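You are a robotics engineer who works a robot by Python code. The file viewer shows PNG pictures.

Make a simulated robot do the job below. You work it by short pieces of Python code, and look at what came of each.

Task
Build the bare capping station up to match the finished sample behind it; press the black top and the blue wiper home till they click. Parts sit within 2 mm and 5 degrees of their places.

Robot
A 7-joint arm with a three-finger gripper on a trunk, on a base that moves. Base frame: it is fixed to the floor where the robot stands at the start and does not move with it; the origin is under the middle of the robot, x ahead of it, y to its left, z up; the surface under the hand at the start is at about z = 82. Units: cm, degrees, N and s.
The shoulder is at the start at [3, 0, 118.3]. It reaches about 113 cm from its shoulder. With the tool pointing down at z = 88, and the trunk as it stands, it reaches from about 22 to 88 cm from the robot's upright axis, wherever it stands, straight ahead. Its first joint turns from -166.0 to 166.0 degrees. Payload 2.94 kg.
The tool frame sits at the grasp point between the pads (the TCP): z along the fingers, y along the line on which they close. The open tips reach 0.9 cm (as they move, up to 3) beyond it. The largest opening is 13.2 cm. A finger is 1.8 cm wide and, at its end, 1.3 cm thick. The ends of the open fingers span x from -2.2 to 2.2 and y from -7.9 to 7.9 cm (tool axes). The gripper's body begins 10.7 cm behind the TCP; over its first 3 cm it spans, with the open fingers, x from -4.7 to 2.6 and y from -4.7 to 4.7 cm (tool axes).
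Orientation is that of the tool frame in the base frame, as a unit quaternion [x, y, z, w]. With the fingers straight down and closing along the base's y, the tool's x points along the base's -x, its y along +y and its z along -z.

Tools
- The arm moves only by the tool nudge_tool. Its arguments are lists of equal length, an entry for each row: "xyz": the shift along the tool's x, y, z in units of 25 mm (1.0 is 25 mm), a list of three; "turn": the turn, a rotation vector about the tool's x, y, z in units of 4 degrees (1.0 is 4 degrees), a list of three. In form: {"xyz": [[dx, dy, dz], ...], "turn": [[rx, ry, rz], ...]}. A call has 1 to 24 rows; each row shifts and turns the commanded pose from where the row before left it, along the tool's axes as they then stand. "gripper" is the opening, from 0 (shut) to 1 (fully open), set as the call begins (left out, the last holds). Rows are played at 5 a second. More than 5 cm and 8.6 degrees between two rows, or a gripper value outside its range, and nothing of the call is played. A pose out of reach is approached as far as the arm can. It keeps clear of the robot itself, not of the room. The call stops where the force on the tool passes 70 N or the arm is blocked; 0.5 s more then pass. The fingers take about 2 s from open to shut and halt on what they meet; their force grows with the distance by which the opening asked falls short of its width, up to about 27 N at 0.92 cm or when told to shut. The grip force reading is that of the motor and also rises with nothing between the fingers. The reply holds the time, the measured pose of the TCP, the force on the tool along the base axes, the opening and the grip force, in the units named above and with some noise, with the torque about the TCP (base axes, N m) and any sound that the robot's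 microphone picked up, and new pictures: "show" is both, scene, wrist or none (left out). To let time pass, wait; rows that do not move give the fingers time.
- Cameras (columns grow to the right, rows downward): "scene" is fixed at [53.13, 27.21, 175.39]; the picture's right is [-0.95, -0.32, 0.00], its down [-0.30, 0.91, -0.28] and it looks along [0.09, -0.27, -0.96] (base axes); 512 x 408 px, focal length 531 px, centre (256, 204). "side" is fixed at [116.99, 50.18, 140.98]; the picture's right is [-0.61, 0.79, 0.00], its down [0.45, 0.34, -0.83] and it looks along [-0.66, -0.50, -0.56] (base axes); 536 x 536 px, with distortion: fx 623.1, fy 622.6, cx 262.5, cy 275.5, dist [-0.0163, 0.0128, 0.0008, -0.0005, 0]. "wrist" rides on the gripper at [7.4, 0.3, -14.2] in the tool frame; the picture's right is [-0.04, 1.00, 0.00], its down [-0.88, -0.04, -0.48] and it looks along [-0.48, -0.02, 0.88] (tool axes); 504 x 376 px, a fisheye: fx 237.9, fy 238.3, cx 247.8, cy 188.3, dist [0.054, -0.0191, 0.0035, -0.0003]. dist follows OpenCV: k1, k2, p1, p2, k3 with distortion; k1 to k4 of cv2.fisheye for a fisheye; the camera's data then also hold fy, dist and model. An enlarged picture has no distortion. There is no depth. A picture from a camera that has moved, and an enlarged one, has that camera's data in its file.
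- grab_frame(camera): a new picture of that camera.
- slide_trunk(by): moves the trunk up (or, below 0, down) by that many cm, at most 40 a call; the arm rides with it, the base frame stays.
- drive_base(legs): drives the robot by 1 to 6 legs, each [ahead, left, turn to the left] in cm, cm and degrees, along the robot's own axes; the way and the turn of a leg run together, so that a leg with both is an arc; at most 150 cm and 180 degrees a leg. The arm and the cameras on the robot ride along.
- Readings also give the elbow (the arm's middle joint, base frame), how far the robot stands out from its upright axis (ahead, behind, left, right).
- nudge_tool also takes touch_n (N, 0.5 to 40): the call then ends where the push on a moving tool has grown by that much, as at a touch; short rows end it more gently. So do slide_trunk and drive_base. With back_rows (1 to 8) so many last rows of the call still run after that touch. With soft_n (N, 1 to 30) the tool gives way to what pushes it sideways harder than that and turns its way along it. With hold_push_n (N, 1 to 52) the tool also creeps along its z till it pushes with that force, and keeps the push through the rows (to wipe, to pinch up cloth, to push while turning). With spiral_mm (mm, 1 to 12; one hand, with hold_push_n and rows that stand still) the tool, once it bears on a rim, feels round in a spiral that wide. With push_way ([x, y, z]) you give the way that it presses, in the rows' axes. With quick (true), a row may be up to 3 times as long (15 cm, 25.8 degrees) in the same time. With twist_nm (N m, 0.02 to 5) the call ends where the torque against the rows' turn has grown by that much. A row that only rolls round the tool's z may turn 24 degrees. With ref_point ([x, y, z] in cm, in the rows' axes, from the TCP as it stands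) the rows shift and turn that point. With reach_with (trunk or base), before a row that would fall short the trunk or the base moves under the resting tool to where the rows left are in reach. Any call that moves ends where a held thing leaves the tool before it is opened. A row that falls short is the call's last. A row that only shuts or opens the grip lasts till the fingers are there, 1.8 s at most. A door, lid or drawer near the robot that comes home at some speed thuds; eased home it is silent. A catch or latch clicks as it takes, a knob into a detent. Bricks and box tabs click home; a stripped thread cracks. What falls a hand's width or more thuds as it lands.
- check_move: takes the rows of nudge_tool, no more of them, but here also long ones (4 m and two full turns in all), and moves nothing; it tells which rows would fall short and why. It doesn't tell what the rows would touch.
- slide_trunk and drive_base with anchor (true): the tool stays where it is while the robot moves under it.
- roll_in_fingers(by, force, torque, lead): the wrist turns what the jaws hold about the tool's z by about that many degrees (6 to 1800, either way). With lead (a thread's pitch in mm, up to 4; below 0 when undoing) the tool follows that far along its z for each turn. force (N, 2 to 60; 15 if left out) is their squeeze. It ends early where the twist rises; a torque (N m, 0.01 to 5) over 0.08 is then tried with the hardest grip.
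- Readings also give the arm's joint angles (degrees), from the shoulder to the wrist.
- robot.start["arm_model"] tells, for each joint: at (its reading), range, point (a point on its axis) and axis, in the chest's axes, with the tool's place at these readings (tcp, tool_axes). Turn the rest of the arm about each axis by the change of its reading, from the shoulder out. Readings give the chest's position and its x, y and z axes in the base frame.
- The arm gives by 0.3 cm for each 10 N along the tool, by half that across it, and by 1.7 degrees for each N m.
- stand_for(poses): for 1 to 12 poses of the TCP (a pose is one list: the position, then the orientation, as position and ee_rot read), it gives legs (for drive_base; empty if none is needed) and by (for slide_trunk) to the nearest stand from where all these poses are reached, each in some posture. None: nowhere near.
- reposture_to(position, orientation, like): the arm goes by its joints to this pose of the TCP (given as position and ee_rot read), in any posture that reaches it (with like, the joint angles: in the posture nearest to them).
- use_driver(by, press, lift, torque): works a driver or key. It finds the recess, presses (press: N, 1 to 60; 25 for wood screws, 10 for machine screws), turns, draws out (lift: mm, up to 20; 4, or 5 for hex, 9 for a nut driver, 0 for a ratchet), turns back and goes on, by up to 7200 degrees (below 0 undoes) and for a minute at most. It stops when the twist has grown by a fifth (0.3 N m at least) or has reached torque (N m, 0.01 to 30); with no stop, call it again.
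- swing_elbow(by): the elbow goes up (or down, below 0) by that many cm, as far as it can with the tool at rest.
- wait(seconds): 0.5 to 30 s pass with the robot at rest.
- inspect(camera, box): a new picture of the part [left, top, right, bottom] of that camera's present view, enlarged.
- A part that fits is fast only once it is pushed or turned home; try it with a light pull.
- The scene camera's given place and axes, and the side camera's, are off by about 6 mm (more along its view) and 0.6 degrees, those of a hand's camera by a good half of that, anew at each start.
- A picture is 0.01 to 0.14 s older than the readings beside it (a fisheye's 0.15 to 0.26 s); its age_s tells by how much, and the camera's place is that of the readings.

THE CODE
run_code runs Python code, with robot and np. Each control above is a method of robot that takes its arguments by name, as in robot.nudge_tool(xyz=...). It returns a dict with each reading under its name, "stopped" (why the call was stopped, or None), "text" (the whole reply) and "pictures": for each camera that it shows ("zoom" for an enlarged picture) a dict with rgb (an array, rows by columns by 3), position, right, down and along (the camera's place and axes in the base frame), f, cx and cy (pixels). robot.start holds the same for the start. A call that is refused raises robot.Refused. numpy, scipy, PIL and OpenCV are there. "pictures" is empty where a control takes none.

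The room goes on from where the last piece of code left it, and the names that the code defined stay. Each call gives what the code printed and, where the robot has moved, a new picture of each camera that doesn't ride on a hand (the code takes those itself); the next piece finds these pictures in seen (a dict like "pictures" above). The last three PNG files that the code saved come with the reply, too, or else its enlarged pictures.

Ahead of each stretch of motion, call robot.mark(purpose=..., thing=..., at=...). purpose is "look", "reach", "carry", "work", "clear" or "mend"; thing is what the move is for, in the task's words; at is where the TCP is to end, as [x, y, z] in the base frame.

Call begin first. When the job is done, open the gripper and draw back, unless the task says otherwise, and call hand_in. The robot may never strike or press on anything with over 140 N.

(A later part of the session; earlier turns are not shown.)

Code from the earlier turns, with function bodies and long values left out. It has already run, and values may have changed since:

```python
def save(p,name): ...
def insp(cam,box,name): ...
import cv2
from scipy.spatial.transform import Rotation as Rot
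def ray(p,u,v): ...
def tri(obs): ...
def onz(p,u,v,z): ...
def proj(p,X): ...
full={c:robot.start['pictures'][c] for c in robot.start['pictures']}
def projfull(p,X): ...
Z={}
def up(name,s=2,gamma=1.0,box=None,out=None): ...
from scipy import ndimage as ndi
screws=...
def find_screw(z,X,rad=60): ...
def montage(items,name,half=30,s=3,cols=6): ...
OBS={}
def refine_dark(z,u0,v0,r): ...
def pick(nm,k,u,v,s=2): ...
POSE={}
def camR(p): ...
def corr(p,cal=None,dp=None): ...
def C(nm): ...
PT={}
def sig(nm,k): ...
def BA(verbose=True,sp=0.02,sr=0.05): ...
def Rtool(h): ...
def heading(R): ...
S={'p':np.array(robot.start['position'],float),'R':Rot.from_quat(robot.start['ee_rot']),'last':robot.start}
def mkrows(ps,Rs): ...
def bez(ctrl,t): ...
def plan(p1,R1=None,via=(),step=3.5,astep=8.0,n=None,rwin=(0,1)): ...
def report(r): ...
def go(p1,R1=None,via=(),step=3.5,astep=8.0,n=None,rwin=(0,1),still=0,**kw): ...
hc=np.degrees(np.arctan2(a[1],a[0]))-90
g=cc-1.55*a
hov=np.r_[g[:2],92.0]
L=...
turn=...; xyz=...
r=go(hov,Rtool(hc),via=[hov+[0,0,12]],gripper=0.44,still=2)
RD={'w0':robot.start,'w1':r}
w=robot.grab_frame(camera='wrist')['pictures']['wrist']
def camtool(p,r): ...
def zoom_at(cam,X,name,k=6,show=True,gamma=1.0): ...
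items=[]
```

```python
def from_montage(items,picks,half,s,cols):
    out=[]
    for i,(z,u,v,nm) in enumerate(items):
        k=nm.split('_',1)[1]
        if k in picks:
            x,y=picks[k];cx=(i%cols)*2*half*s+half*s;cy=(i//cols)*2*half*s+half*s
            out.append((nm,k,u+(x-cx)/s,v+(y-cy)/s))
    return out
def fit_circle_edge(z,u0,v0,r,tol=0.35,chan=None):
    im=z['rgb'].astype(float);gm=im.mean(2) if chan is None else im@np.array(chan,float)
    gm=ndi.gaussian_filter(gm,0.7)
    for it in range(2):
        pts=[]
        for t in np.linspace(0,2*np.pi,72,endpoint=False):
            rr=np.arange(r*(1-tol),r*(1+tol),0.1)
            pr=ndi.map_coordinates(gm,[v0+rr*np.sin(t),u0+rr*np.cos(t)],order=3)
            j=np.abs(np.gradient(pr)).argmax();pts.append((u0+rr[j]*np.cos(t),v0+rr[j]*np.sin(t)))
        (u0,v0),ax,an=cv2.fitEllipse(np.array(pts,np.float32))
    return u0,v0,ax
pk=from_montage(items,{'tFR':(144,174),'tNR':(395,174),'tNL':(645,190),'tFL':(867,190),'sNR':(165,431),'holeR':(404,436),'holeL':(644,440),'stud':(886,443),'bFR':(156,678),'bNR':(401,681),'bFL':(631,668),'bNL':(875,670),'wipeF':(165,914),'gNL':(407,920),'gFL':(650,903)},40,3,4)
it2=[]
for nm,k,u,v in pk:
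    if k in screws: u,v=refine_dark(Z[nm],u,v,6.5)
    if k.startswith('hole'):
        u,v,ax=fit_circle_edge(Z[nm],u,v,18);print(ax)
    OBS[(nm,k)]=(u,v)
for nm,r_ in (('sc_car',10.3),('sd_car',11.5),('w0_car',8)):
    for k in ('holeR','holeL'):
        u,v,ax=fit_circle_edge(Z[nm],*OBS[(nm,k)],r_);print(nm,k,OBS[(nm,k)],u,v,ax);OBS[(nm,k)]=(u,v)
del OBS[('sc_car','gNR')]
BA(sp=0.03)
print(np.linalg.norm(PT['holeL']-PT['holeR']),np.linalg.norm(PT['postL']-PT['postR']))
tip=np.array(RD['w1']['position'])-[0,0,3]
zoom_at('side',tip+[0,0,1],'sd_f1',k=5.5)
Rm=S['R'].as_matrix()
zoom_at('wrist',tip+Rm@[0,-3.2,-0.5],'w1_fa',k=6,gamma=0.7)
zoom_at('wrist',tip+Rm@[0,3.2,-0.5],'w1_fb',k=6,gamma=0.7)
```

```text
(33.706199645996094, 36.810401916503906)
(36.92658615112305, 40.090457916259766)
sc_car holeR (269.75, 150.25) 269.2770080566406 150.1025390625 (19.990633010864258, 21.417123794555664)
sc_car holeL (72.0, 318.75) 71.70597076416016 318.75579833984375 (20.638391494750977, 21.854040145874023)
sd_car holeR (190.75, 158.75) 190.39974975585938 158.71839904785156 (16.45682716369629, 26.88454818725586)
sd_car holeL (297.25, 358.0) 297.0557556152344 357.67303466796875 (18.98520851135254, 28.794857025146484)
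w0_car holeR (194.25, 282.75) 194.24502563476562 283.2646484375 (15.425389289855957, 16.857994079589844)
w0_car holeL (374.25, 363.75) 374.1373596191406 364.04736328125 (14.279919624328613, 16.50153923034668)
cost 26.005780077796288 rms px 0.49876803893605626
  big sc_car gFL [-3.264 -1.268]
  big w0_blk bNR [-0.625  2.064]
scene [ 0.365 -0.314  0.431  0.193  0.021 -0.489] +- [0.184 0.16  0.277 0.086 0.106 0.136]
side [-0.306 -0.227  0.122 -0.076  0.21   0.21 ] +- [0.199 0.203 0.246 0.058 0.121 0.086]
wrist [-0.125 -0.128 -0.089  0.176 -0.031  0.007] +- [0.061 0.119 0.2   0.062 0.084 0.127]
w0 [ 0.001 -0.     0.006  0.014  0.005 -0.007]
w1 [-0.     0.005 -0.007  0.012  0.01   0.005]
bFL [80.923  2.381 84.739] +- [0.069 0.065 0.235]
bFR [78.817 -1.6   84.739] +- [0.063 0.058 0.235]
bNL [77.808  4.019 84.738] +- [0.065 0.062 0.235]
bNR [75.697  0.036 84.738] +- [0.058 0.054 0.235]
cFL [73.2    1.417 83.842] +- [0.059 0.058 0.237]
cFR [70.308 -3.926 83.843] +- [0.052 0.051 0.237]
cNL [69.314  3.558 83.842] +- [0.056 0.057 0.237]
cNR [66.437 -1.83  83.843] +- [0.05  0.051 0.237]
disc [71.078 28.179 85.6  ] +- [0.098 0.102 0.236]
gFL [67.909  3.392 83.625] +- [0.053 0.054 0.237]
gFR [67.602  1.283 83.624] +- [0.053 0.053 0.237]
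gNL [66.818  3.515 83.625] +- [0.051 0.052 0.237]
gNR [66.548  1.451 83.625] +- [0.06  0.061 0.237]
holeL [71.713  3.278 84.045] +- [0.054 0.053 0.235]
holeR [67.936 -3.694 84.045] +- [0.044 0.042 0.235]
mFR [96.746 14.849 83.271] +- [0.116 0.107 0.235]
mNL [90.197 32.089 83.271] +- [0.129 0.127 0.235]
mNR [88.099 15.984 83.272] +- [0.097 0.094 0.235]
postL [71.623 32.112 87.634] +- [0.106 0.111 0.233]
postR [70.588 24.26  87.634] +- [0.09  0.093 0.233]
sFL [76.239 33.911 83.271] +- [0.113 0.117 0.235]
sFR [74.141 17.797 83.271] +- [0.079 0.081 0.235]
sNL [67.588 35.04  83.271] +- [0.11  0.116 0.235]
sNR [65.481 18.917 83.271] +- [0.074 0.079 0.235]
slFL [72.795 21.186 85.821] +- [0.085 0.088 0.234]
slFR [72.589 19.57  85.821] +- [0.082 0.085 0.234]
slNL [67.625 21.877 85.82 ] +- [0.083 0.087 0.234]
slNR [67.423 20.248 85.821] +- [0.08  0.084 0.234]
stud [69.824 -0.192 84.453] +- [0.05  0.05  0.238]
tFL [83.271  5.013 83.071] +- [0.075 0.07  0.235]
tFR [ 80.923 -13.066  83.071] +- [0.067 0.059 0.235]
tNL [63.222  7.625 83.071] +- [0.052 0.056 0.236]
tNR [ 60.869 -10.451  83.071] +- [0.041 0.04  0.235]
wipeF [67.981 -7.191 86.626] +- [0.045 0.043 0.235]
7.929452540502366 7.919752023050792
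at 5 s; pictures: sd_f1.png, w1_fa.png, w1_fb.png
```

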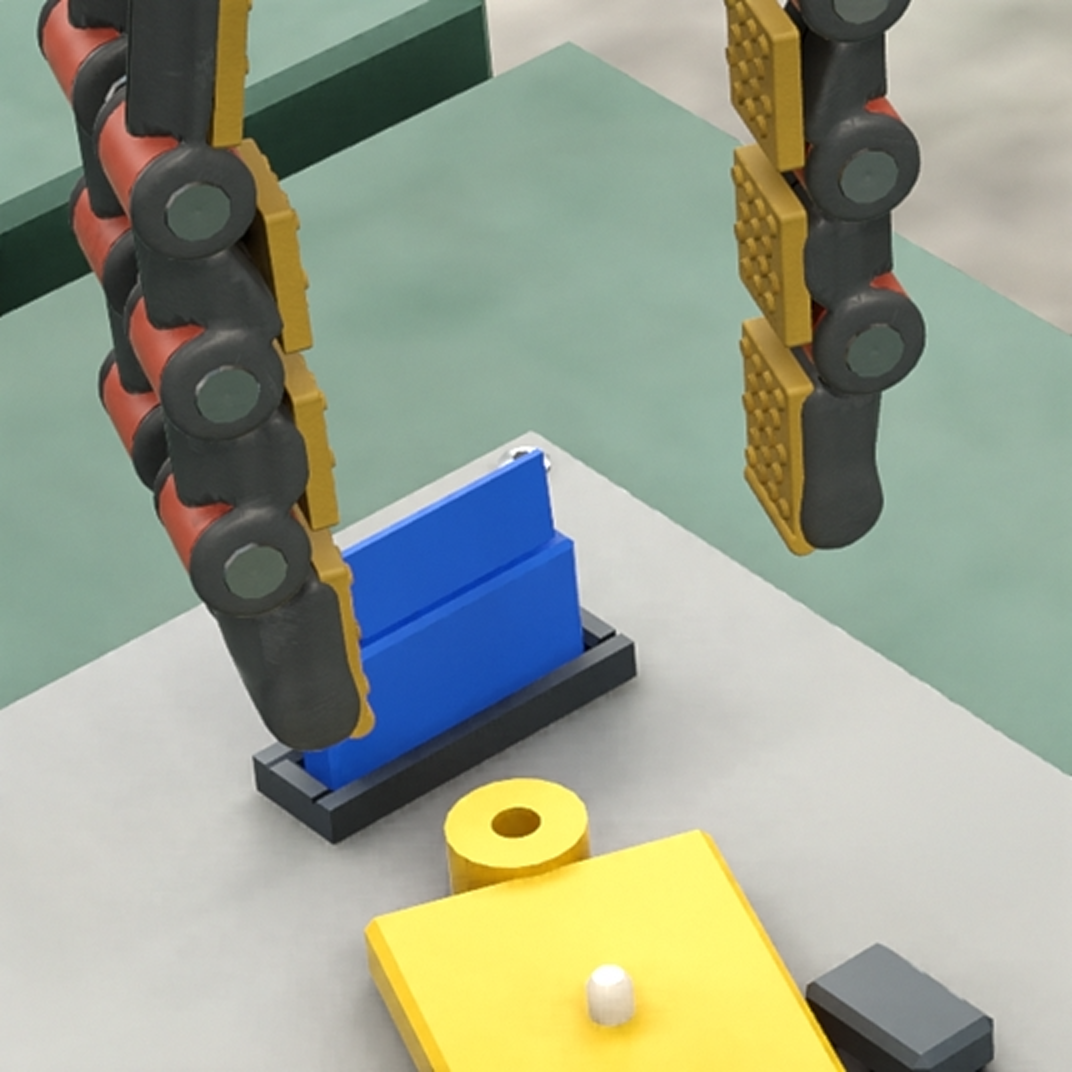

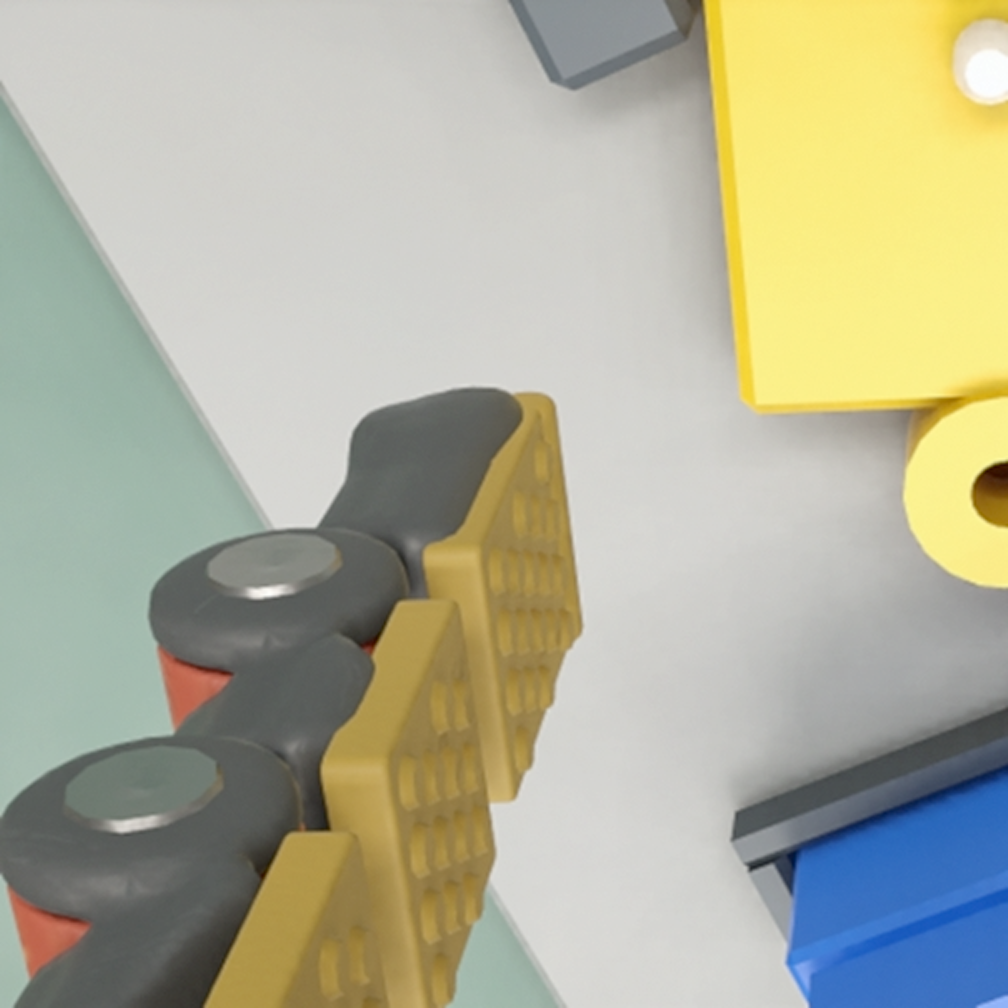

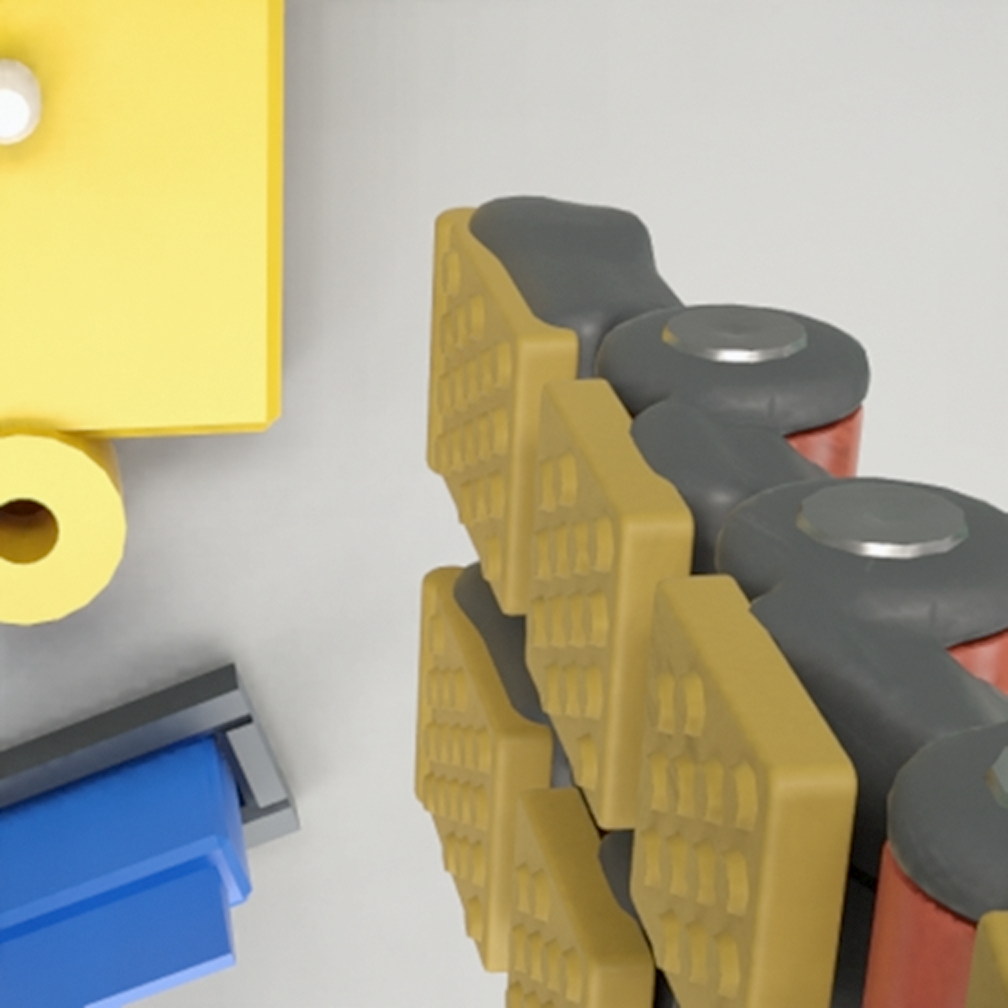

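```python
def U(u,v,s=2): return ((u+.5)/s-.5,(v+.5)/s-.5)
MNT=np.array([7.39,0.29,-14.2])
def toolpose(nm,r):
    R=Rot.from_quat(r['ee_rot']);p=Z[nm]
    return np.array(p['position'])-R.apply(MNT),R
tp,tR=toolpose('w1_fa',RD['w1']);print(tp)
F={'pinA3':[('sd_f1',875,351),('w1_fa',274,561)],'pinA2':[('sd_f1',869,177),('w1_fa',144,784)],
'pinB3':[('sd_f1',254,572),('w1_fb',736,329)],'pinB2':[('sd_f1',228,394),('w1_fb',884,513)],
'lipA':[('sd_f1',805,546),('w1_fa',535,398)],'lipB':[('sd_f1',361,725),('w1_fb',455,213)],
'padtopA':[('sd_f1',791,402),('w1_fa',472,555)],'padtopB':[('sd_f1',345,573),('w1_fb',522,342)]}
for k,o in F.items():
    X,e=tri([(C(n),*U(u,v)) for n,u,v in o]);print(k,X,e,tR.inv().apply(X-tp))
# tray height from the foot of the wiper stand and of the grey block
print(tri([(C('sc_car'),*U(553,151)),(C('sd_car'),*U(183,342))]))
print(tri([(C('sc_car'),*U(859,295)),(C('sd_car'),*U(514,158))]))
print(tri([(C('sc_car'),*U(552,136)),(C('sd_car'),*U(180,305)),(C('w1_fb'),*U(238,692))]))
```

```text
[69.035 -1.548 92.433]
pinA3 [65.981  1.445 92.703] [0.044 0.044] [ 1.18  -4.111 -0.262]
pinA2 [65.936  1.476 95.257] [0.051 0.051] [ 1.189 -4.169 -2.815]
pinB3 [73.742 -1.394 92.623] [0.03 0.03] [ 2.375  4.066 -0.194]
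pinB2 [73.794 -1.392 95.221] [0.033 0.033] [ 2.404  4.107 -2.793]
lipA [66.831  0.81  89.931] [0.065 0.065] [ 1.023 -3.055  2.508]
lipB [72.706 -0.998 89.883] [0.038 0.038] [2.227 2.972 2.548]
padtopA [66.711  0.688 92.032] [0.02 0.02] [ 0.861 -3.108  0.407]
padtopB [72.693 -1.027 92.164] [0.006 0.006] [2.198 2.97  0.266]
(array([68.748, -6.461, 82.857]), array([0.028, 0.028]))
(array([63.504, -5.776, 82.831]), array([0.016, 0.016]))
(array([68.734, -6.462, 83.438]), array([0.049, 0.038, 0.011]))
at 5 s; pictures: none, as the robot has not moved
```

```python
def now(tag=None):
    w=robot.grab_frame(camera='wrist')['pictures']['wrist'];w['cam']='wrist';Z['wfull']=w
    R=Rot.from_matrix(camR(w)@RCT.T)
    p=np.array(w['position'])-R.apply(MNT)
    if tag: TP[tag]=(p,R);RD[tag]=S['last']
    print('tool by camera pose',p,'heading',round(heading(R),2),'tilt',np.degrees(R.as_matrix()[:2,2]),'minus cmd',p-S['p'],'minus reading',p-np.array(S['last']['position']))
    return p,R
RCT=Rot.from_matrix([camtool(Z['w0_car'],RD['w0'])[1],camtool(Z['w1_fa'],RD['w1'])[1]]).mean().as_matrix()
TP={}
p,R=now('w1')
S['p']=p.copy();S['R']=R
cc=(PT['holeL']+PT['holeR'])/2;a=PT['holeL']-PT['holeR'];a[2]=0;a/=np.linalg.norm(a)
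hc=np.degrees(np.arctan2(a[1],a[0]))-90
g=cc-1.65*a+Rtool(hc).apply([0,0.04,0]);g[2]=p[2]-6.55
print(g,hc)
robot.mark(purpose='reach',thing='yellow carrier of the capping station',at=g.tolist())
r=go(g,Rtool(hc),via=[g+[0,0,4]],step=1.5,touch_n=8)
p,R=now('w2')
zoom_at('side',cc,'sd_g',k=5)
zoom_at('wrist',cc-a*0.8,'w2_g',k=3,gamma=0.8)
```

```text
tool by camera pose [69.034 -1.547 92.433] heading -28.45 tilt [-0.043  0.089] minus cmd [-0.184 -0.263  0.433] minus reading [-0.056 -0.127  0.073]
[69.074 -1.678 85.883] -28.4433804127502
clock: 8.3 | position: [69.03, -1.57, 85.66] | ee_rot: [0.859, 0.512, 0.0, -0.001] | ft_force: [0.8, -0.6, 0.5] | moment: [-0.01, -0.02, 0.02] | finger_gap: 5.82 | gripper_force: 0.2 | joint angles: [1.5, 37.9, 26.4, 75.7, 0.3, 39.8, 116.8] | joints allow a turn about the tool's z of: [50.0, -290.0] | trunk travel left (down, up): [-24.7, 29.3]
  cmd [69.074 -1.678 85.883] err [-0.044  0.108 -0.223] heading -28.41 rot err [0.098 0.059 0.037]
tool by camera pose [69.052 -1.501 85.826] heading -28.46 tilt [-0.127  0.112] minus cmd [-0.022  0.177 -0.057] minus reading [0.022 0.069 0.166]
at 8 s; pictures: scene, side, sd_g.png, w2_g.png
```

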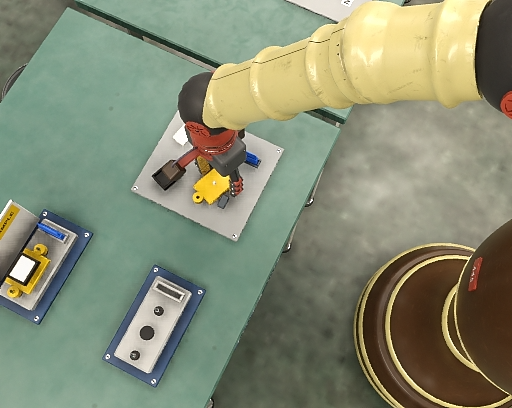

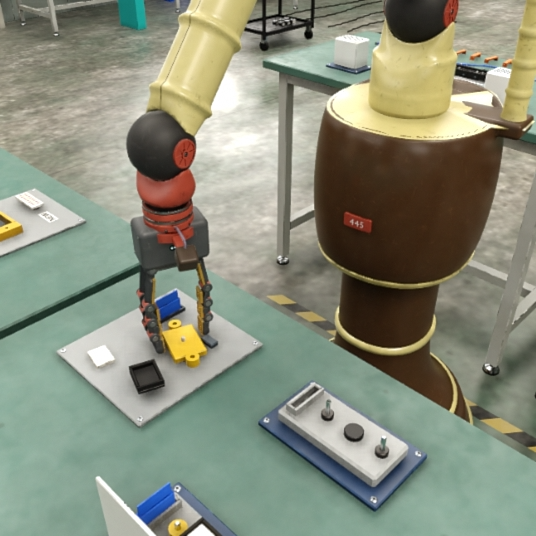

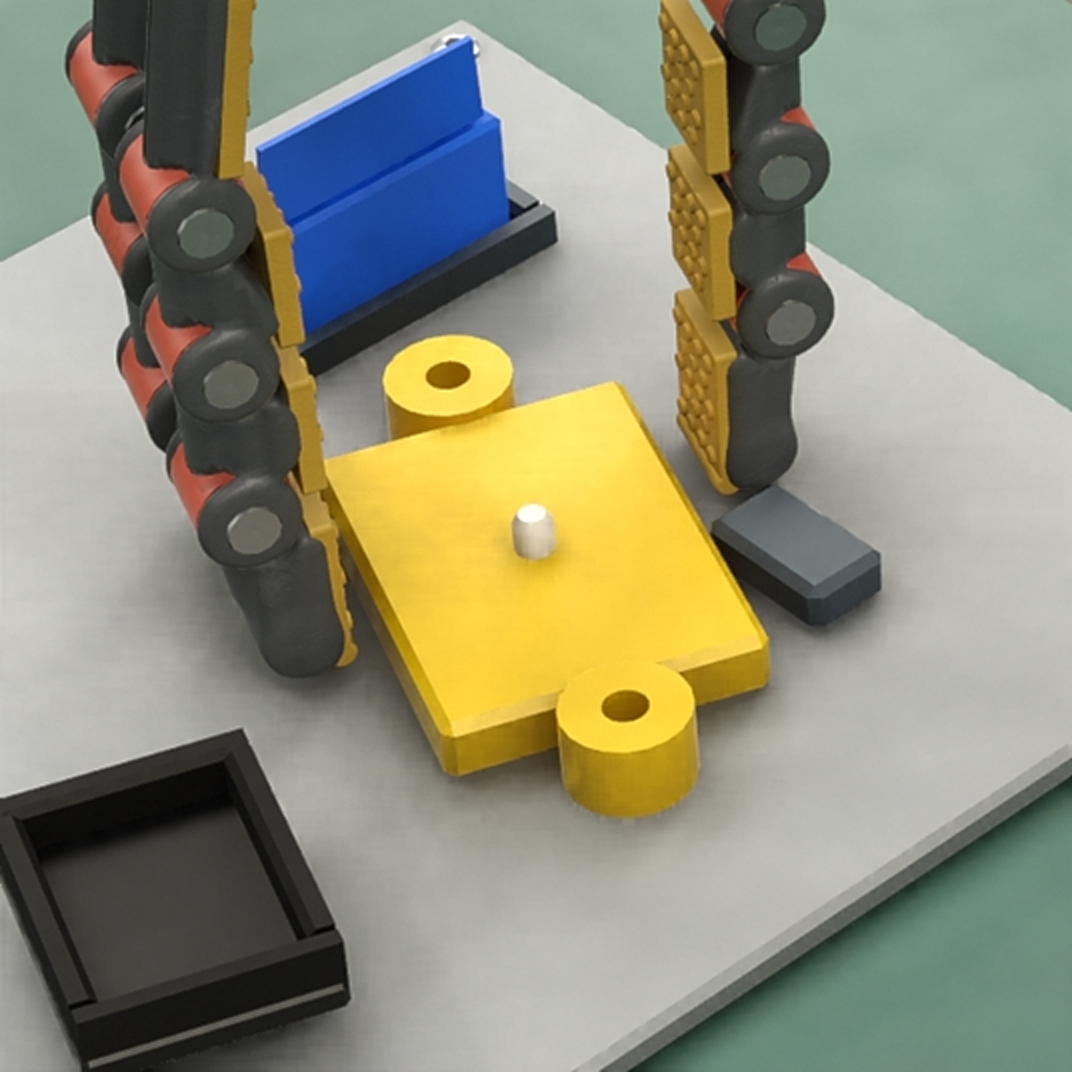

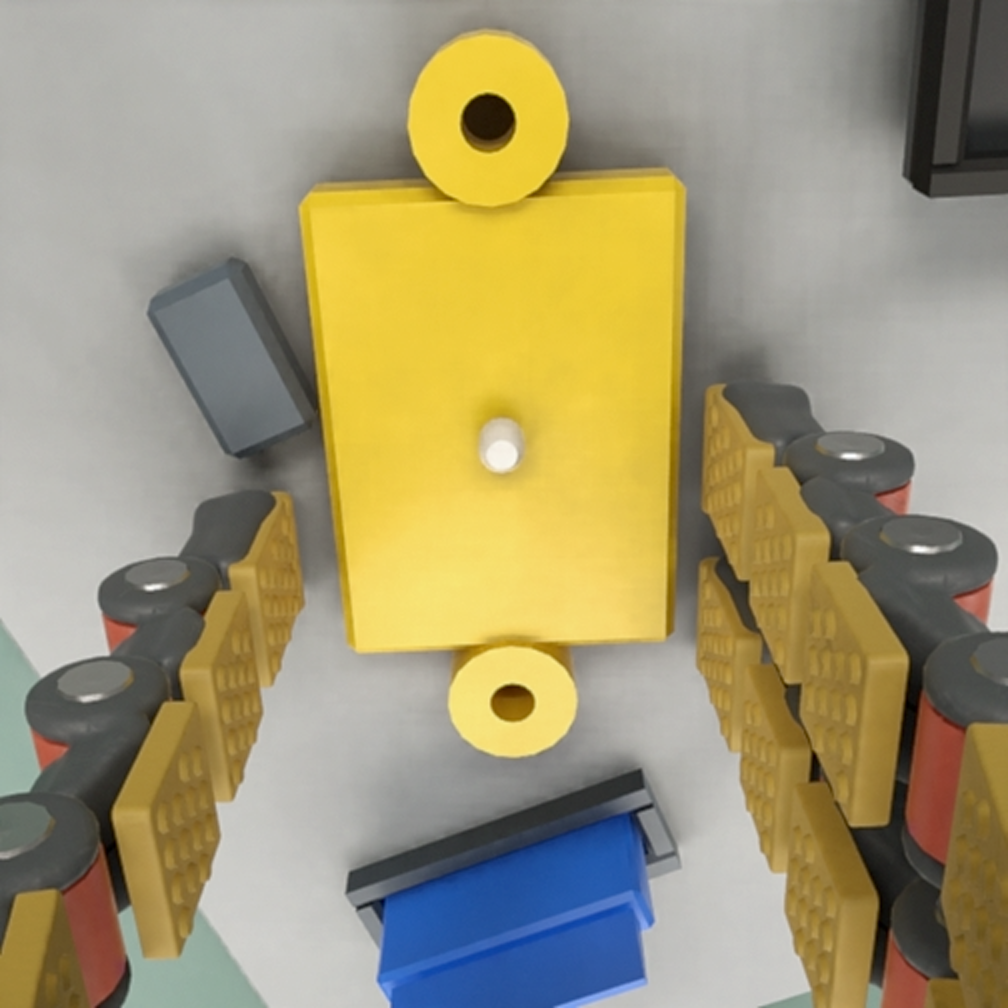

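```python
def auto_screw(nm,k,rad=30):
    z=Z[nm];q=C(nm);X=PT[k]
    u,v=proj(q,X)[0]
    # rectify to the horizontal plane, then look for the dark hexagon in the bright head
    n=121;gr=(np.arange(n)-60)*0.015
    gx,gy=np.meshgrid(gr,gr);uv=proj(q,np.c_[X[0]+gx.ravel(),X[1]+gy.ravel(),np.full(n*n,X[2])])
    im=ndi.map_coordinates(z['rgb'].astype(float).min(2),[uv[:,1],uv[:,0]],order=1,mode='nearest').reshape(n,n)
    d=np.hypot(gx,gy);inner=(d<0.09)*1.;resp=None
    ci=cv2.filter2D(im,-1,inner/inner.sum(),borderType=cv2.BORDER_REPLICATE)
    ang=np.arctan2(gy,gx)
    for j in range(6):
        ring=((d>0.16)&(d<0.26)&(np.abs(((ang-j*np.pi/3+np.pi)%(2*np.pi))-np.pi)<np.pi/6))*1.
        c=cv2.filter2D(im,-1,ring/ring.sum(),borderType=cv2.BORDER_REPLICATE)-ci
        resp=c if resp is None else np.minimum(resp,c)
    resp[d>0.6]=-1e9
    i,j=np.unravel_index(resp.argmax(),resp.shape);x0,y0=gr[j],gr[i]
    for it in range(3):
        dd=np.hypot(gx-x0,gy-y0);lo=np.median(im[dd<0.07]);hi=np.percentile(im[(dd>0.16)&(dd<0.24)],30)
        m=(im<(lo+hi)/2)&(dd<0.19)
        if m.sum()<5: return None
        x0,y0=gx[m].mean(),gy[m].mean()
    return tuple(proj(q,X+[x0,y0,0])[0]),resp.max()
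def shoot_screws(tag,ks):
    items=[]
    for k in ks:
        nm=tag+'_'+k;zoom_at('wrist',PT[k],nm,show=False)
        o=auto_screw(nm,k)
        if o is None or o[1]<25: print('miss',k,o);items.append((Z[nm],*proj(C(nm),PT[k])[0],'MISS '+k));continue
        OBS[(nm,k)]=o[0];items.append((Z[nm],*o[0],nm))
    return items
items=shoot_screws('w2',['tFR','tNL','tFL'])
for k in ('holeR','holeL'):
    nm='w2_'+k;zoom_at('wrist',PT[k],nm,show=False)
    X=onz(C('w2_g'),*U(*{'holeR':(513,702),'holeL':(488,122)}[k]),PT[k][2])
    u,v,ax=fit_circle_edge(Z[nm],*proj(C(nm),X)[0],26);print(ax);OBS[(nm,k)]=(u,v);items.append((Z[nm],u,v,nm))
montage(items,'m.png',half=40,s=2,cols=5)
BA(False,sp=0.07,sr=0.07)
print(np.linalg.norm(PT['holeL']-PT['holeR']),np.linalg.norm(PT['postL']-PT['postR']))
def true_tool(tag):
    p,R=TP[tag];d=POSE.get(tag,np.zeros(6));R2=Rot.from_rotvec(np.radians(d[3:]))*R
    return p+R.apply(MNT)+d[:3]-R2.apply(MNT),R2
for t in ('w1','w2'): print(t,true_tool(t)[0],RD[t]['position'],TP[t][0])
tp,tR=true_tool('w2')
for k,o in {'lipA':[('sd_g',728,485),('w2_g',283,495)],'lipB':[('sd_g',346,655),('w2_g',716,387)],'pinA3':[('sd_g',790,321),('w2_g',157,572)],'pinB3':[('sd_g',254,530),('w2_g',851,444)]}.items():
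    X,e=tri([(C(n),*U(u,v)) for n,u,v in o]);print(k,X,e,tR.inv().apply(X-tp))
print('tray',tri([(C('sc_car'),*U(553,151)),(C('sd_car'),*U(183,342))])[0],PT['cNL'])
for k in ('holeR','holeL'): print(k,PT[k],tR.inv().apply(PT[k]-tp))
```

```text
(41.34840393066406, 48.14141082763672)
(53.41236114501953, 57.26377487182617)
cost 30.33663594689529 rms px 0.48252941538036503
  big sc_car gFL [-3.226 -1.275]
  big w0_blk bNR [-0.634  2.029]
scene [ 0.296 -0.196  0.179  0.188  0.015 -0.49 ] +- [0.184 0.164 0.298 0.085 0.105 0.135]
side [-0.241 -0.038 -0.267 -0.089  0.206  0.21 ] +- [0.201 0.205 0.285 0.057 0.12  0.085]
wrist [-0.082 -0.119 -0.103  0.195 -0.019  0.001] +- [0.074 0.122 0.198 0.063 0.082 0.125]
w0 [ 0.    -0.001  0.016  0.024  0.015 -0.015]
w1 [ 0.062  0.123 -0.135  0.025  0.013 -0.003]
w2 [-0.062 -0.087  0.094 -0.005  0.005  0.017]
7.966323084227493 7.95677667113857
w1 [69.093 -1.418 92.296] [69.09, -1.42, 92.36] [69.034 -1.547 92.433]
w2 [68.99  -1.591 85.921] [69.03, -1.57, 85.66] [69.052 -1.501 85.826]
lipA [66.687  0.573 82.947] [0.032 0.032] [ 0.804 -3.047  2.984]
lipB [72.694 -1.202 82.936] [0.006 0.006] [2.104 3.081 2.977]
pinA3 [65.795  1.226 85.743] [0.008 0.008] [ 0.955 -4.15   0.191]
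pinB3 [73.748 -1.609 85.735] [0.02 0.02] [2.25  4.193 0.176]
tray [68.835 -6.41  82.628] [69.403  3.657 83.619]
holeR [68.02  -3.63  83.822] [-2.256  0.125  2.097]
holeL [71.814  3.375 83.822] [5.71  0.123 2.102]
at 8 s; pictures: m.png
```

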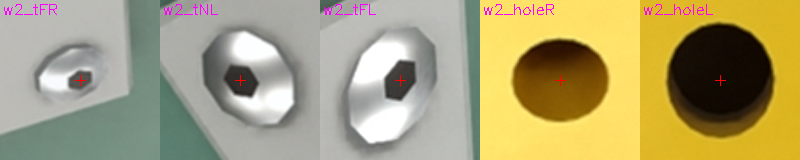

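```python
def grip(w,rows=1,**kw):
    r=robot.nudge_tool(xyz=[[0,0,0]]*rows,turn=[[0,0,0]]*rows,gripper=max(0,w/13.22),**kw);report(r);return r
r=grip(4.0,2)
p,R=now('w3')
zoom_at('side',cc,'sd_g3',k=5)
zoom_at('wrist',cc-a*0.8,'w3_g',k=3,gamma=0.8)
```

```text
clock: 9.8 | position: [69.07, -1.56, 85.71] | ee_rot: [0.86, 0.511, -0.001, 0.0] | ft_force: [3.7, -0.7, 0.6] | mean force: [1.14, -0.11, 0.51] | moment: [0.03, -0.02, -0.08] | finger_gap: 4.8 | gripper_force: 21.0 | joint angles: [1.4, 37.9, 26.4, 75.7, 0.2, 39.8, 117.1] | joints allow a turn about the tool's z of: [50.0, -290.0] | trunk travel left (down, up): [-24.7, 29.3]
  cmd [69.074 -1.678 85.883] err [-0.004  0.118 -0.173] heading -28.56 rot err [-0.059  0.098 -0.12 ]
tool by camera pose [69.093 -1.499 85.872] heading -28.58 tilt [-0.107  0.046] minus cmd [ 0.019  0.179 -0.011] minus reading [0.023 0.061 0.162]
at 10 s; pictures: scene, side, sd_g3.png, w3_g.png
```

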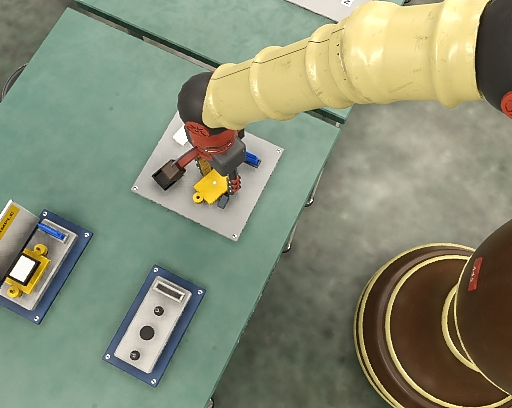

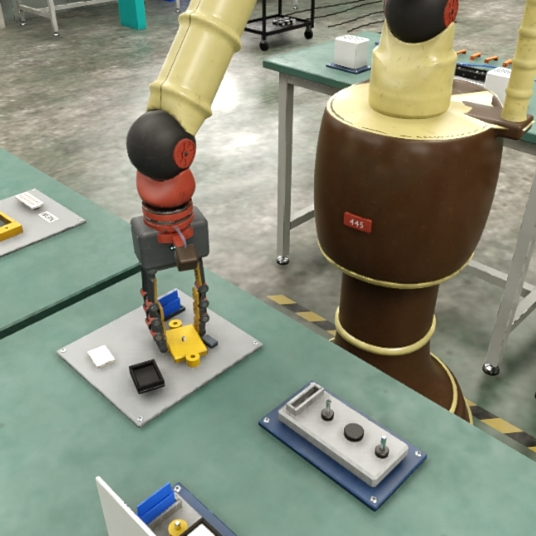

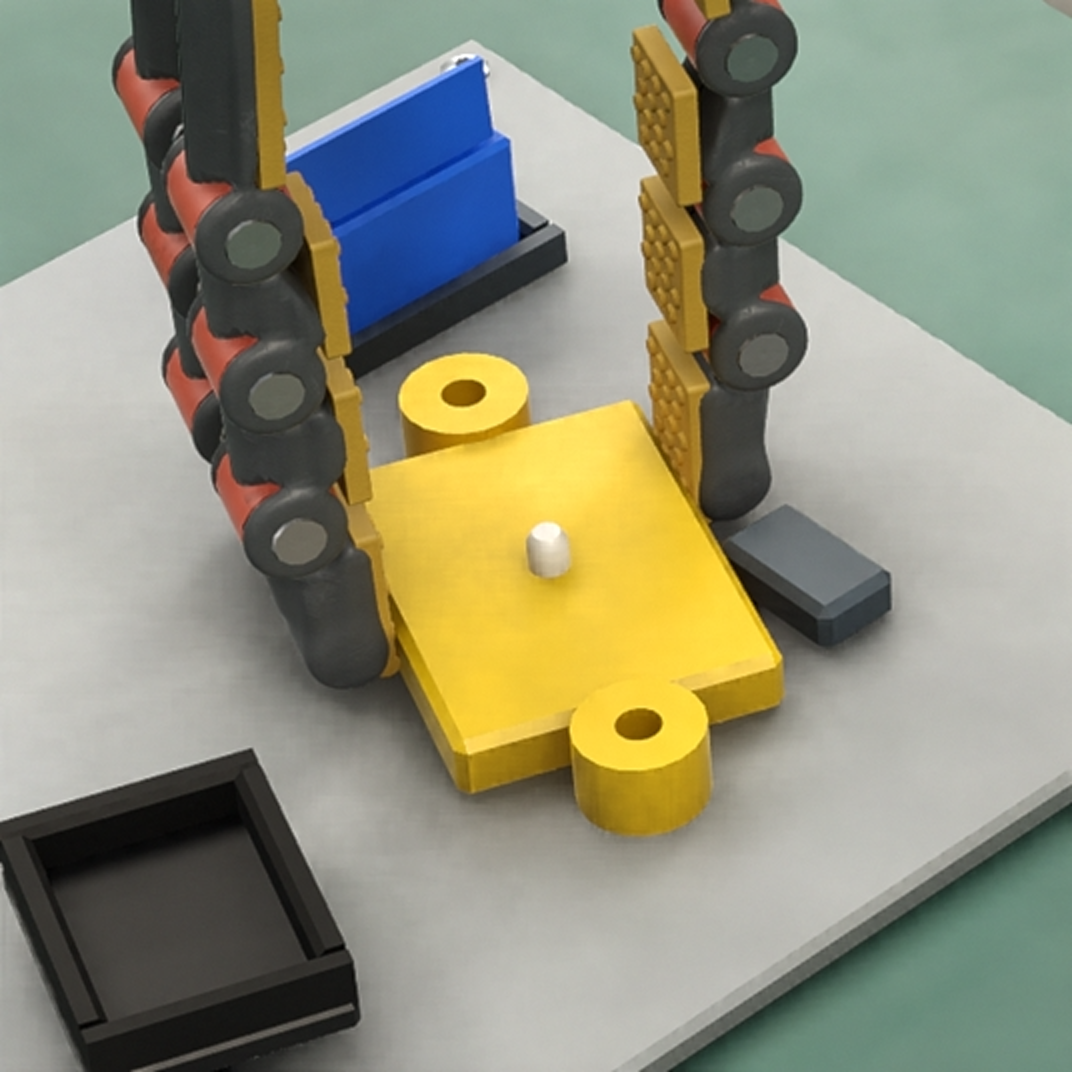

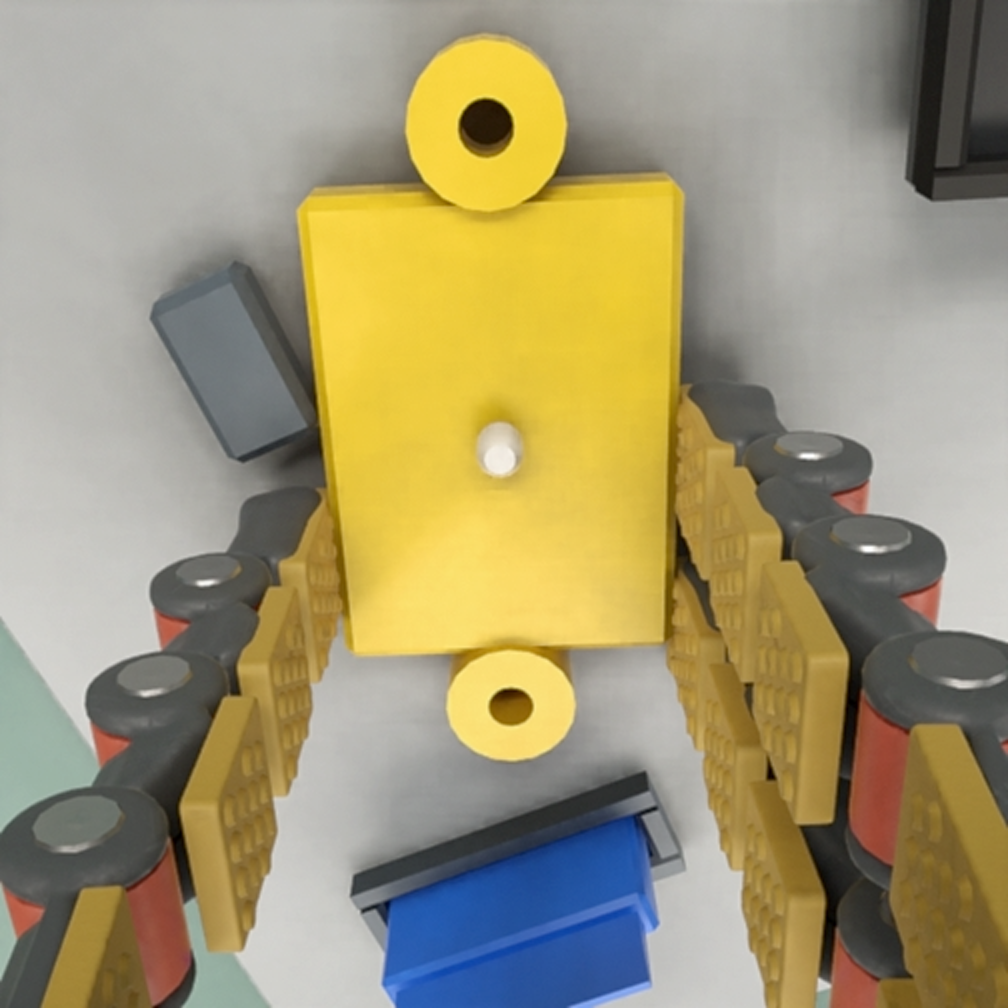

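```python
sc_=(PT['postL']+PT['postR'])/2
sa=PT['sFL']-PT['sFR']+PT['sNL']-PT['sNR'];sa[2]=0;sa/=np.linalg.norm(sa)
hs=np.degrees(np.arctan2(sa[1],sa[0]))-90
d=PT['postL']-PT['postR'];print(sc_,hs,np.degrees(np.arctan2(d[1],d[0]))-90)
off=np.array([1.70,0.07,3.3])  # carrier's bottom centre in the tool frame
tgt=sc_+[0,0,0.9]-Rtool(hs).apply(off)
fin=tgt.copy();fin[2]=PT['disc'][2]+3.2
print(tgt,fin)
robot.mark(purpose='carry',thing='yellow carrier onto the posts of the capping station',at=fin.tolist())
r=go(tgt,Rtool(hs),via=[S['p']+[0,0,11],tgt+[0,0,4.5]],step=3.0,rwin=(0.1,0.9),still=2)
p,R=now('w4');up('wfull')
zoom_at('side',sc_+[0,0,0.3],'sd_g4',k=4.5)
zoom_at('wrist',sc_+[0,0,1],'w4_g',k=3,gamma=0.8)
```

```text
[71.201 28.401 87.433] -7.43089494155997 -7.50003014019876
[70.912 26.724 91.633] [70.912 26.724 88.589]
clock: 13.1 | position: [71.05, 26.88, 91.45] | ee_rot: [0.752, 0.66, 0.001, 0.001] | ft_force: [-0.9, -0.4, -1.0] | mean force: [0.08, 0.14, -0.58] | moment: [0.0, 0.01, 0.01] | finger_gap: 4.8 | gripper_force: 21.1 | joint angles: [-21.6, 43.4, 19.9, 64.7, -0.2, 51.5, 119.3] | joints allow a turn about the tool's z of: [50.0, -290.0] | trunk travel left (down, up): [-24.7, 29.3]
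  cmd [70.912 26.724 91.633] err [ 0.138  0.156 -0.183] heading -7.46 rot err [-0.01  -0.162 -0.025]
tool by camera pose [71.15  26.931 91.537] heading -7.42 tilt [ 0.131 -0.236] minus cmd [ 0.238  0.207 -0.096] minus reading [0.1   0.051 0.087]
at 13 s; pictures: scene, side, wfull.png, sd_g4.png, w4_g.png
```

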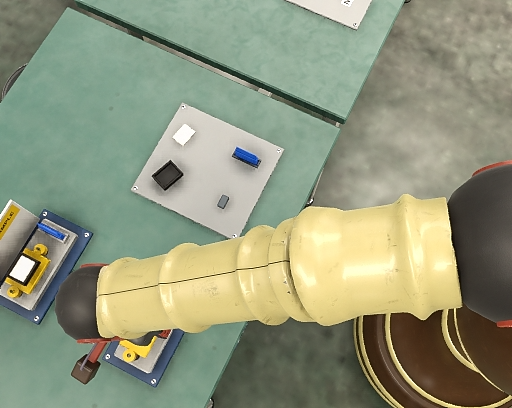

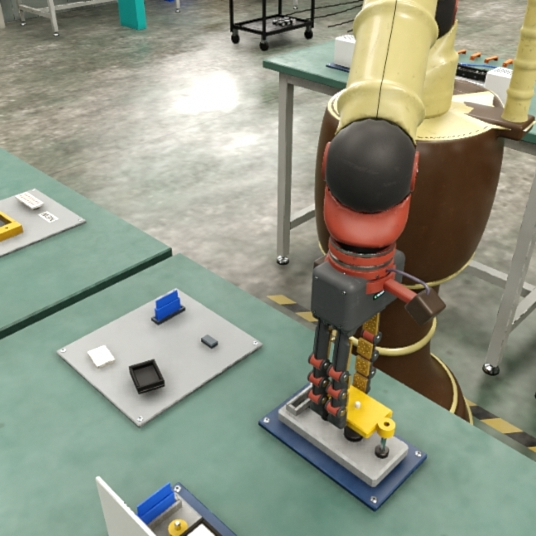

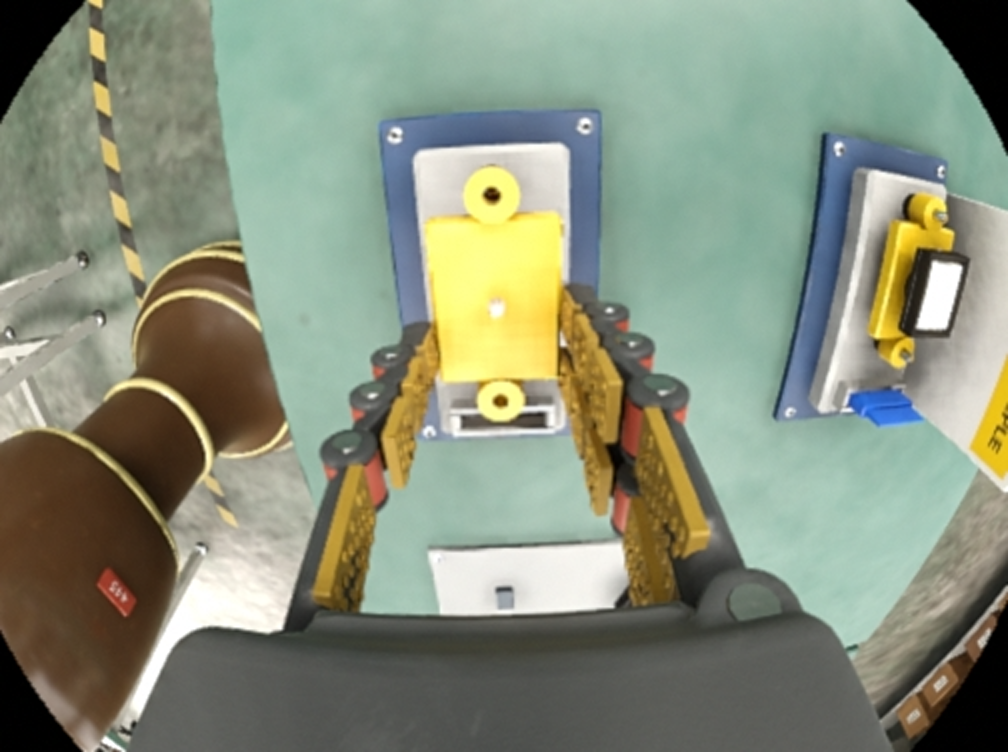

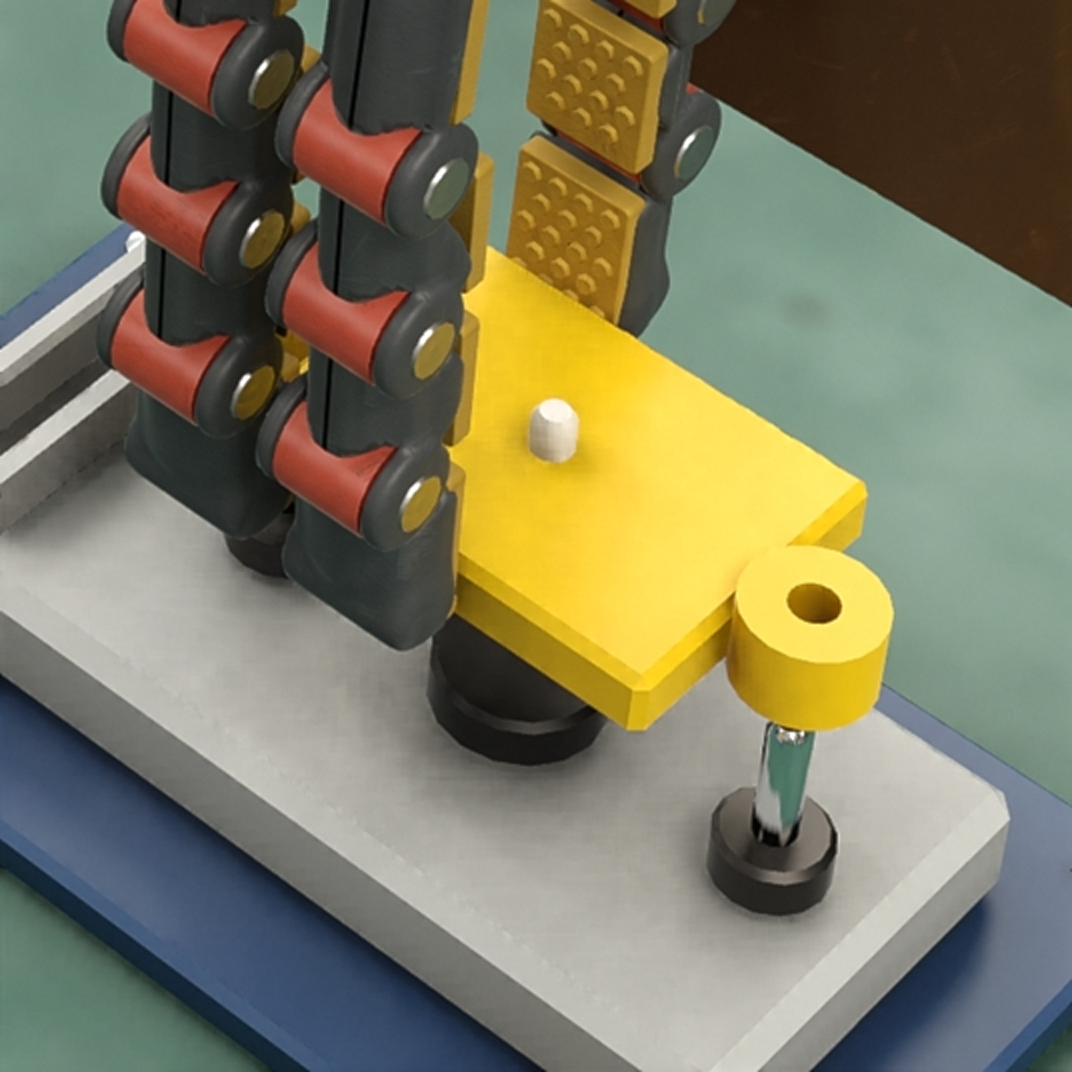

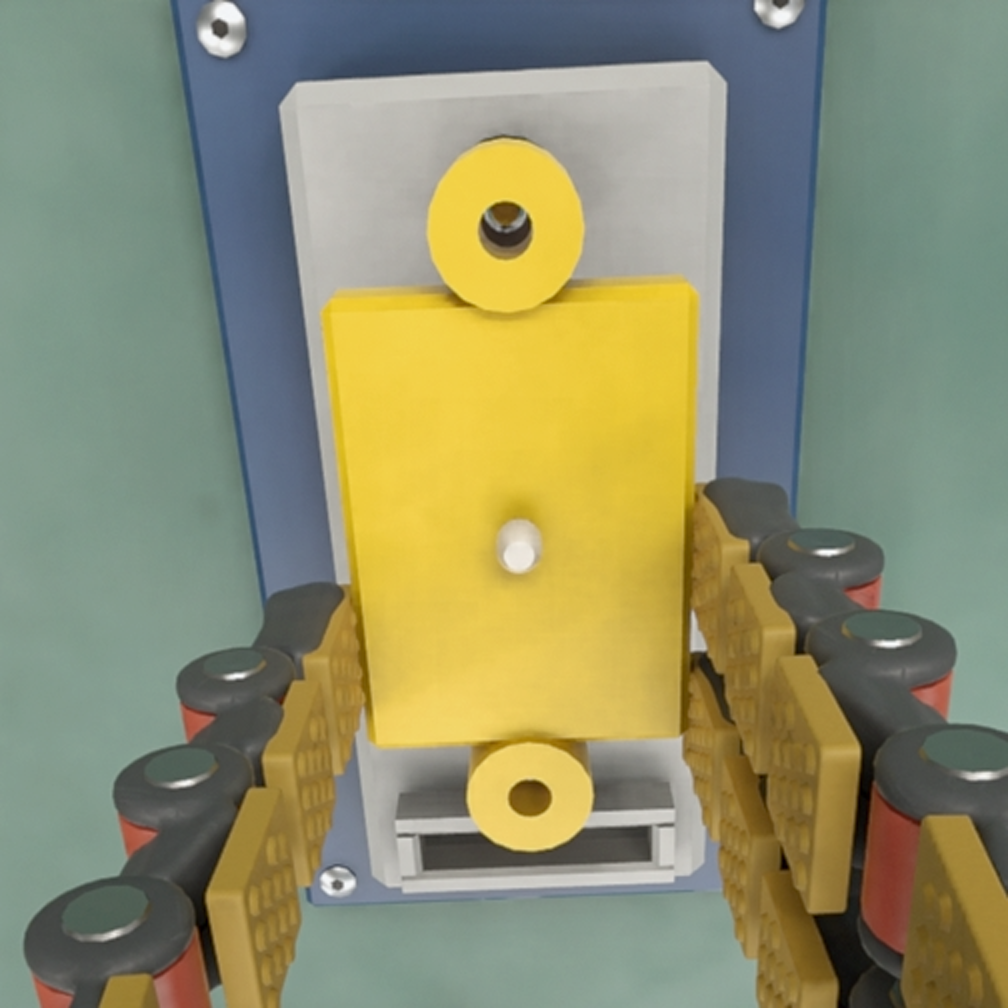

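```python
items=shoot_screws('w4',['sFL','sNL','sNR','mNL','mNR','tNL'])
def addpt(k,obs):
    for n,u,v in obs: OBS[(n,k)]=(u,v)
    PT[k]=tri([(C(n),u,v) for n,u,v in obs])[0]
BA(False,sp=0.08,sr=0.07)
hl=tri([(C('sd_g4'),*U(814,602)),(C('w4_g'),*U(505,230))])[0]
hr=onz(C('w4_g'),*U(530,797),hl[2])
zoom_at('wrist',hl,'w4_hl',show=False);zoom_at('wrist',hr,'w4_hr',show=False);zoom_at('side',hl,'sd_hl4',show=False);zoom_at('scene',hl,'sc_hl4',show=False)
o=[]
for nm,r_ in (('w4_hl',28),('sd_hl4',16),('sc_hl4',11)):
    u,v,ax=fit_circle_edge(Z[nm],*proj(C(nm),hl)[0],r_,tol=0.25,chan=[0.5,0.5,-1]);print(nm,ax);o.append((nm,u,v));items.append((Z[nm],u,v,nm))
addpt('holeL4',o)
addpt('stud4',[('sd_g4',*U(555,411)),('w4_g',*U(519,556))])
ur,vr,ax=fit_circle_edge(Z['w4_hr'],*proj(C('w4_hr'),hr)[0],23,chan=[0.5,0.5,0]);items.append((Z['w4_hr'],ur,vr,'hr'))
montage(items,'m.png',half=40,s=2,cols=5)
BA(False,sp=0.08,sr=0.07)
print(np.linalg.norm(PT['holeL']-PT['holeR']),np.linalg.norm(PT['postL']-PT['postR']))
hl=PT['holeL4'];hr=onz(C('w4_hr'),ur,vr,hl[2])
print('hl',hl,'hr',hr,np.linalg.norm(hl-hr),'stud',PT['stud4'],PT['stud']-PT['holeL'])
print('posts',PT['postL'],PT['postR'],PT['disc'])
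print('need',PT['postL']-hl,PT['postR']-hr,(PT['postL']+PT['postR'])/2-PT['stud4'])
print(true_tool('w4')[0],np.degrees(true_tool('w4')[1].as_matrix()[:2,2]))
sm=PT['disc']+PT['mNR']-PT['sNR']
zoom_at('wrist',sm+[0,0,1],'w4_sm',k=5,gamma=0.65)
```

```text
cost 33.277485201116036 rms px 0.4724142419735188
  big sc_car gFL [-3.253 -1.297]
  big w0_blk bNR [-0.641  2.032]
scene [ 0.244 -0.118 -0.057  0.195  0.019 -0.408] +- [0.172 0.154 0.282 0.08  0.098 0.121]
side [-0.315  0.082 -0.593 -0.078  0.276  0.258] +- [0.18  0.196 0.25  0.052 0.11  0.076]
wrist [-0.063 -0.132 -0.111  0.212 -0.069  0.09 ] +- [0.076 0.123 0.2   0.054 0.073 0.113]
w0 [-0.008  0.021  0.065  0.038 -0.002  0.001]
w1 [ 0.114  0.163 -0.161  0.014  0.008  0.01 ]
w2 [-0.012 -0.052  0.048 -0.002 -0.005  0.034]
w4 [-0.093 -0.079  0.003  0.022  0.026 -0.064]
w4_hl (53.09843444824219, 56.751312255859375)
sd_hl4 (26.996641159057617, 34.7833366394043)
sc_hl4 (24.89674949645996, 26.780662536621094)
cost 39.93358325280985 rms px 0.4798703270588996
  big sc_car gFL [-3.269 -1.234]
  big w0_blk bNR [-0.645  2.046]
scene [ 0.237 -0.212 -0.033  0.144  0.021 -0.405] +- [0.163 0.149 0.279 0.076 0.092 0.124]
side [-0.393  0.07  -0.574 -0.076  0.322  0.245] +- [0.184 0.197 0.246 0.052 0.112 0.077]
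wrist [-0.071 -0.145 -0.108  0.177 -0.055  0.107] +- [0.076 0.124 0.201 0.054 0.074 0.116]
w0 [-0.003  0.023  0.051  0.029  0.011  0.   ]
w1 [ 0.116  0.148 -0.143  0.052  0.014  0.008]
w2 [-0.011 -0.065  0.067  0.028  0.001  0.034]
w4 [-0.11  -0.052 -0.01  -0.056 -0.016 -0.062]
7.990194733065586 7.9828406082554695
hl [71.809 32.501 89.448] hr [70.738 24.579 89.448] 7.994640290315508 stud [71.273 28.541 89.846] [-1.91  -3.495  0.411]
posts [71.841 32.467 87.353] [70.785 24.554 87.352] [71.286 28.505 85.303]
need [ 0.031 -0.034 -2.095] [ 0.047 -0.024 -2.095] [ 0.04  -0.031 -2.494]
[71.036 26.866 91.534] [ 0.147 -0.292]
at 13 s; pictures: m.png, w4_sm.png
```

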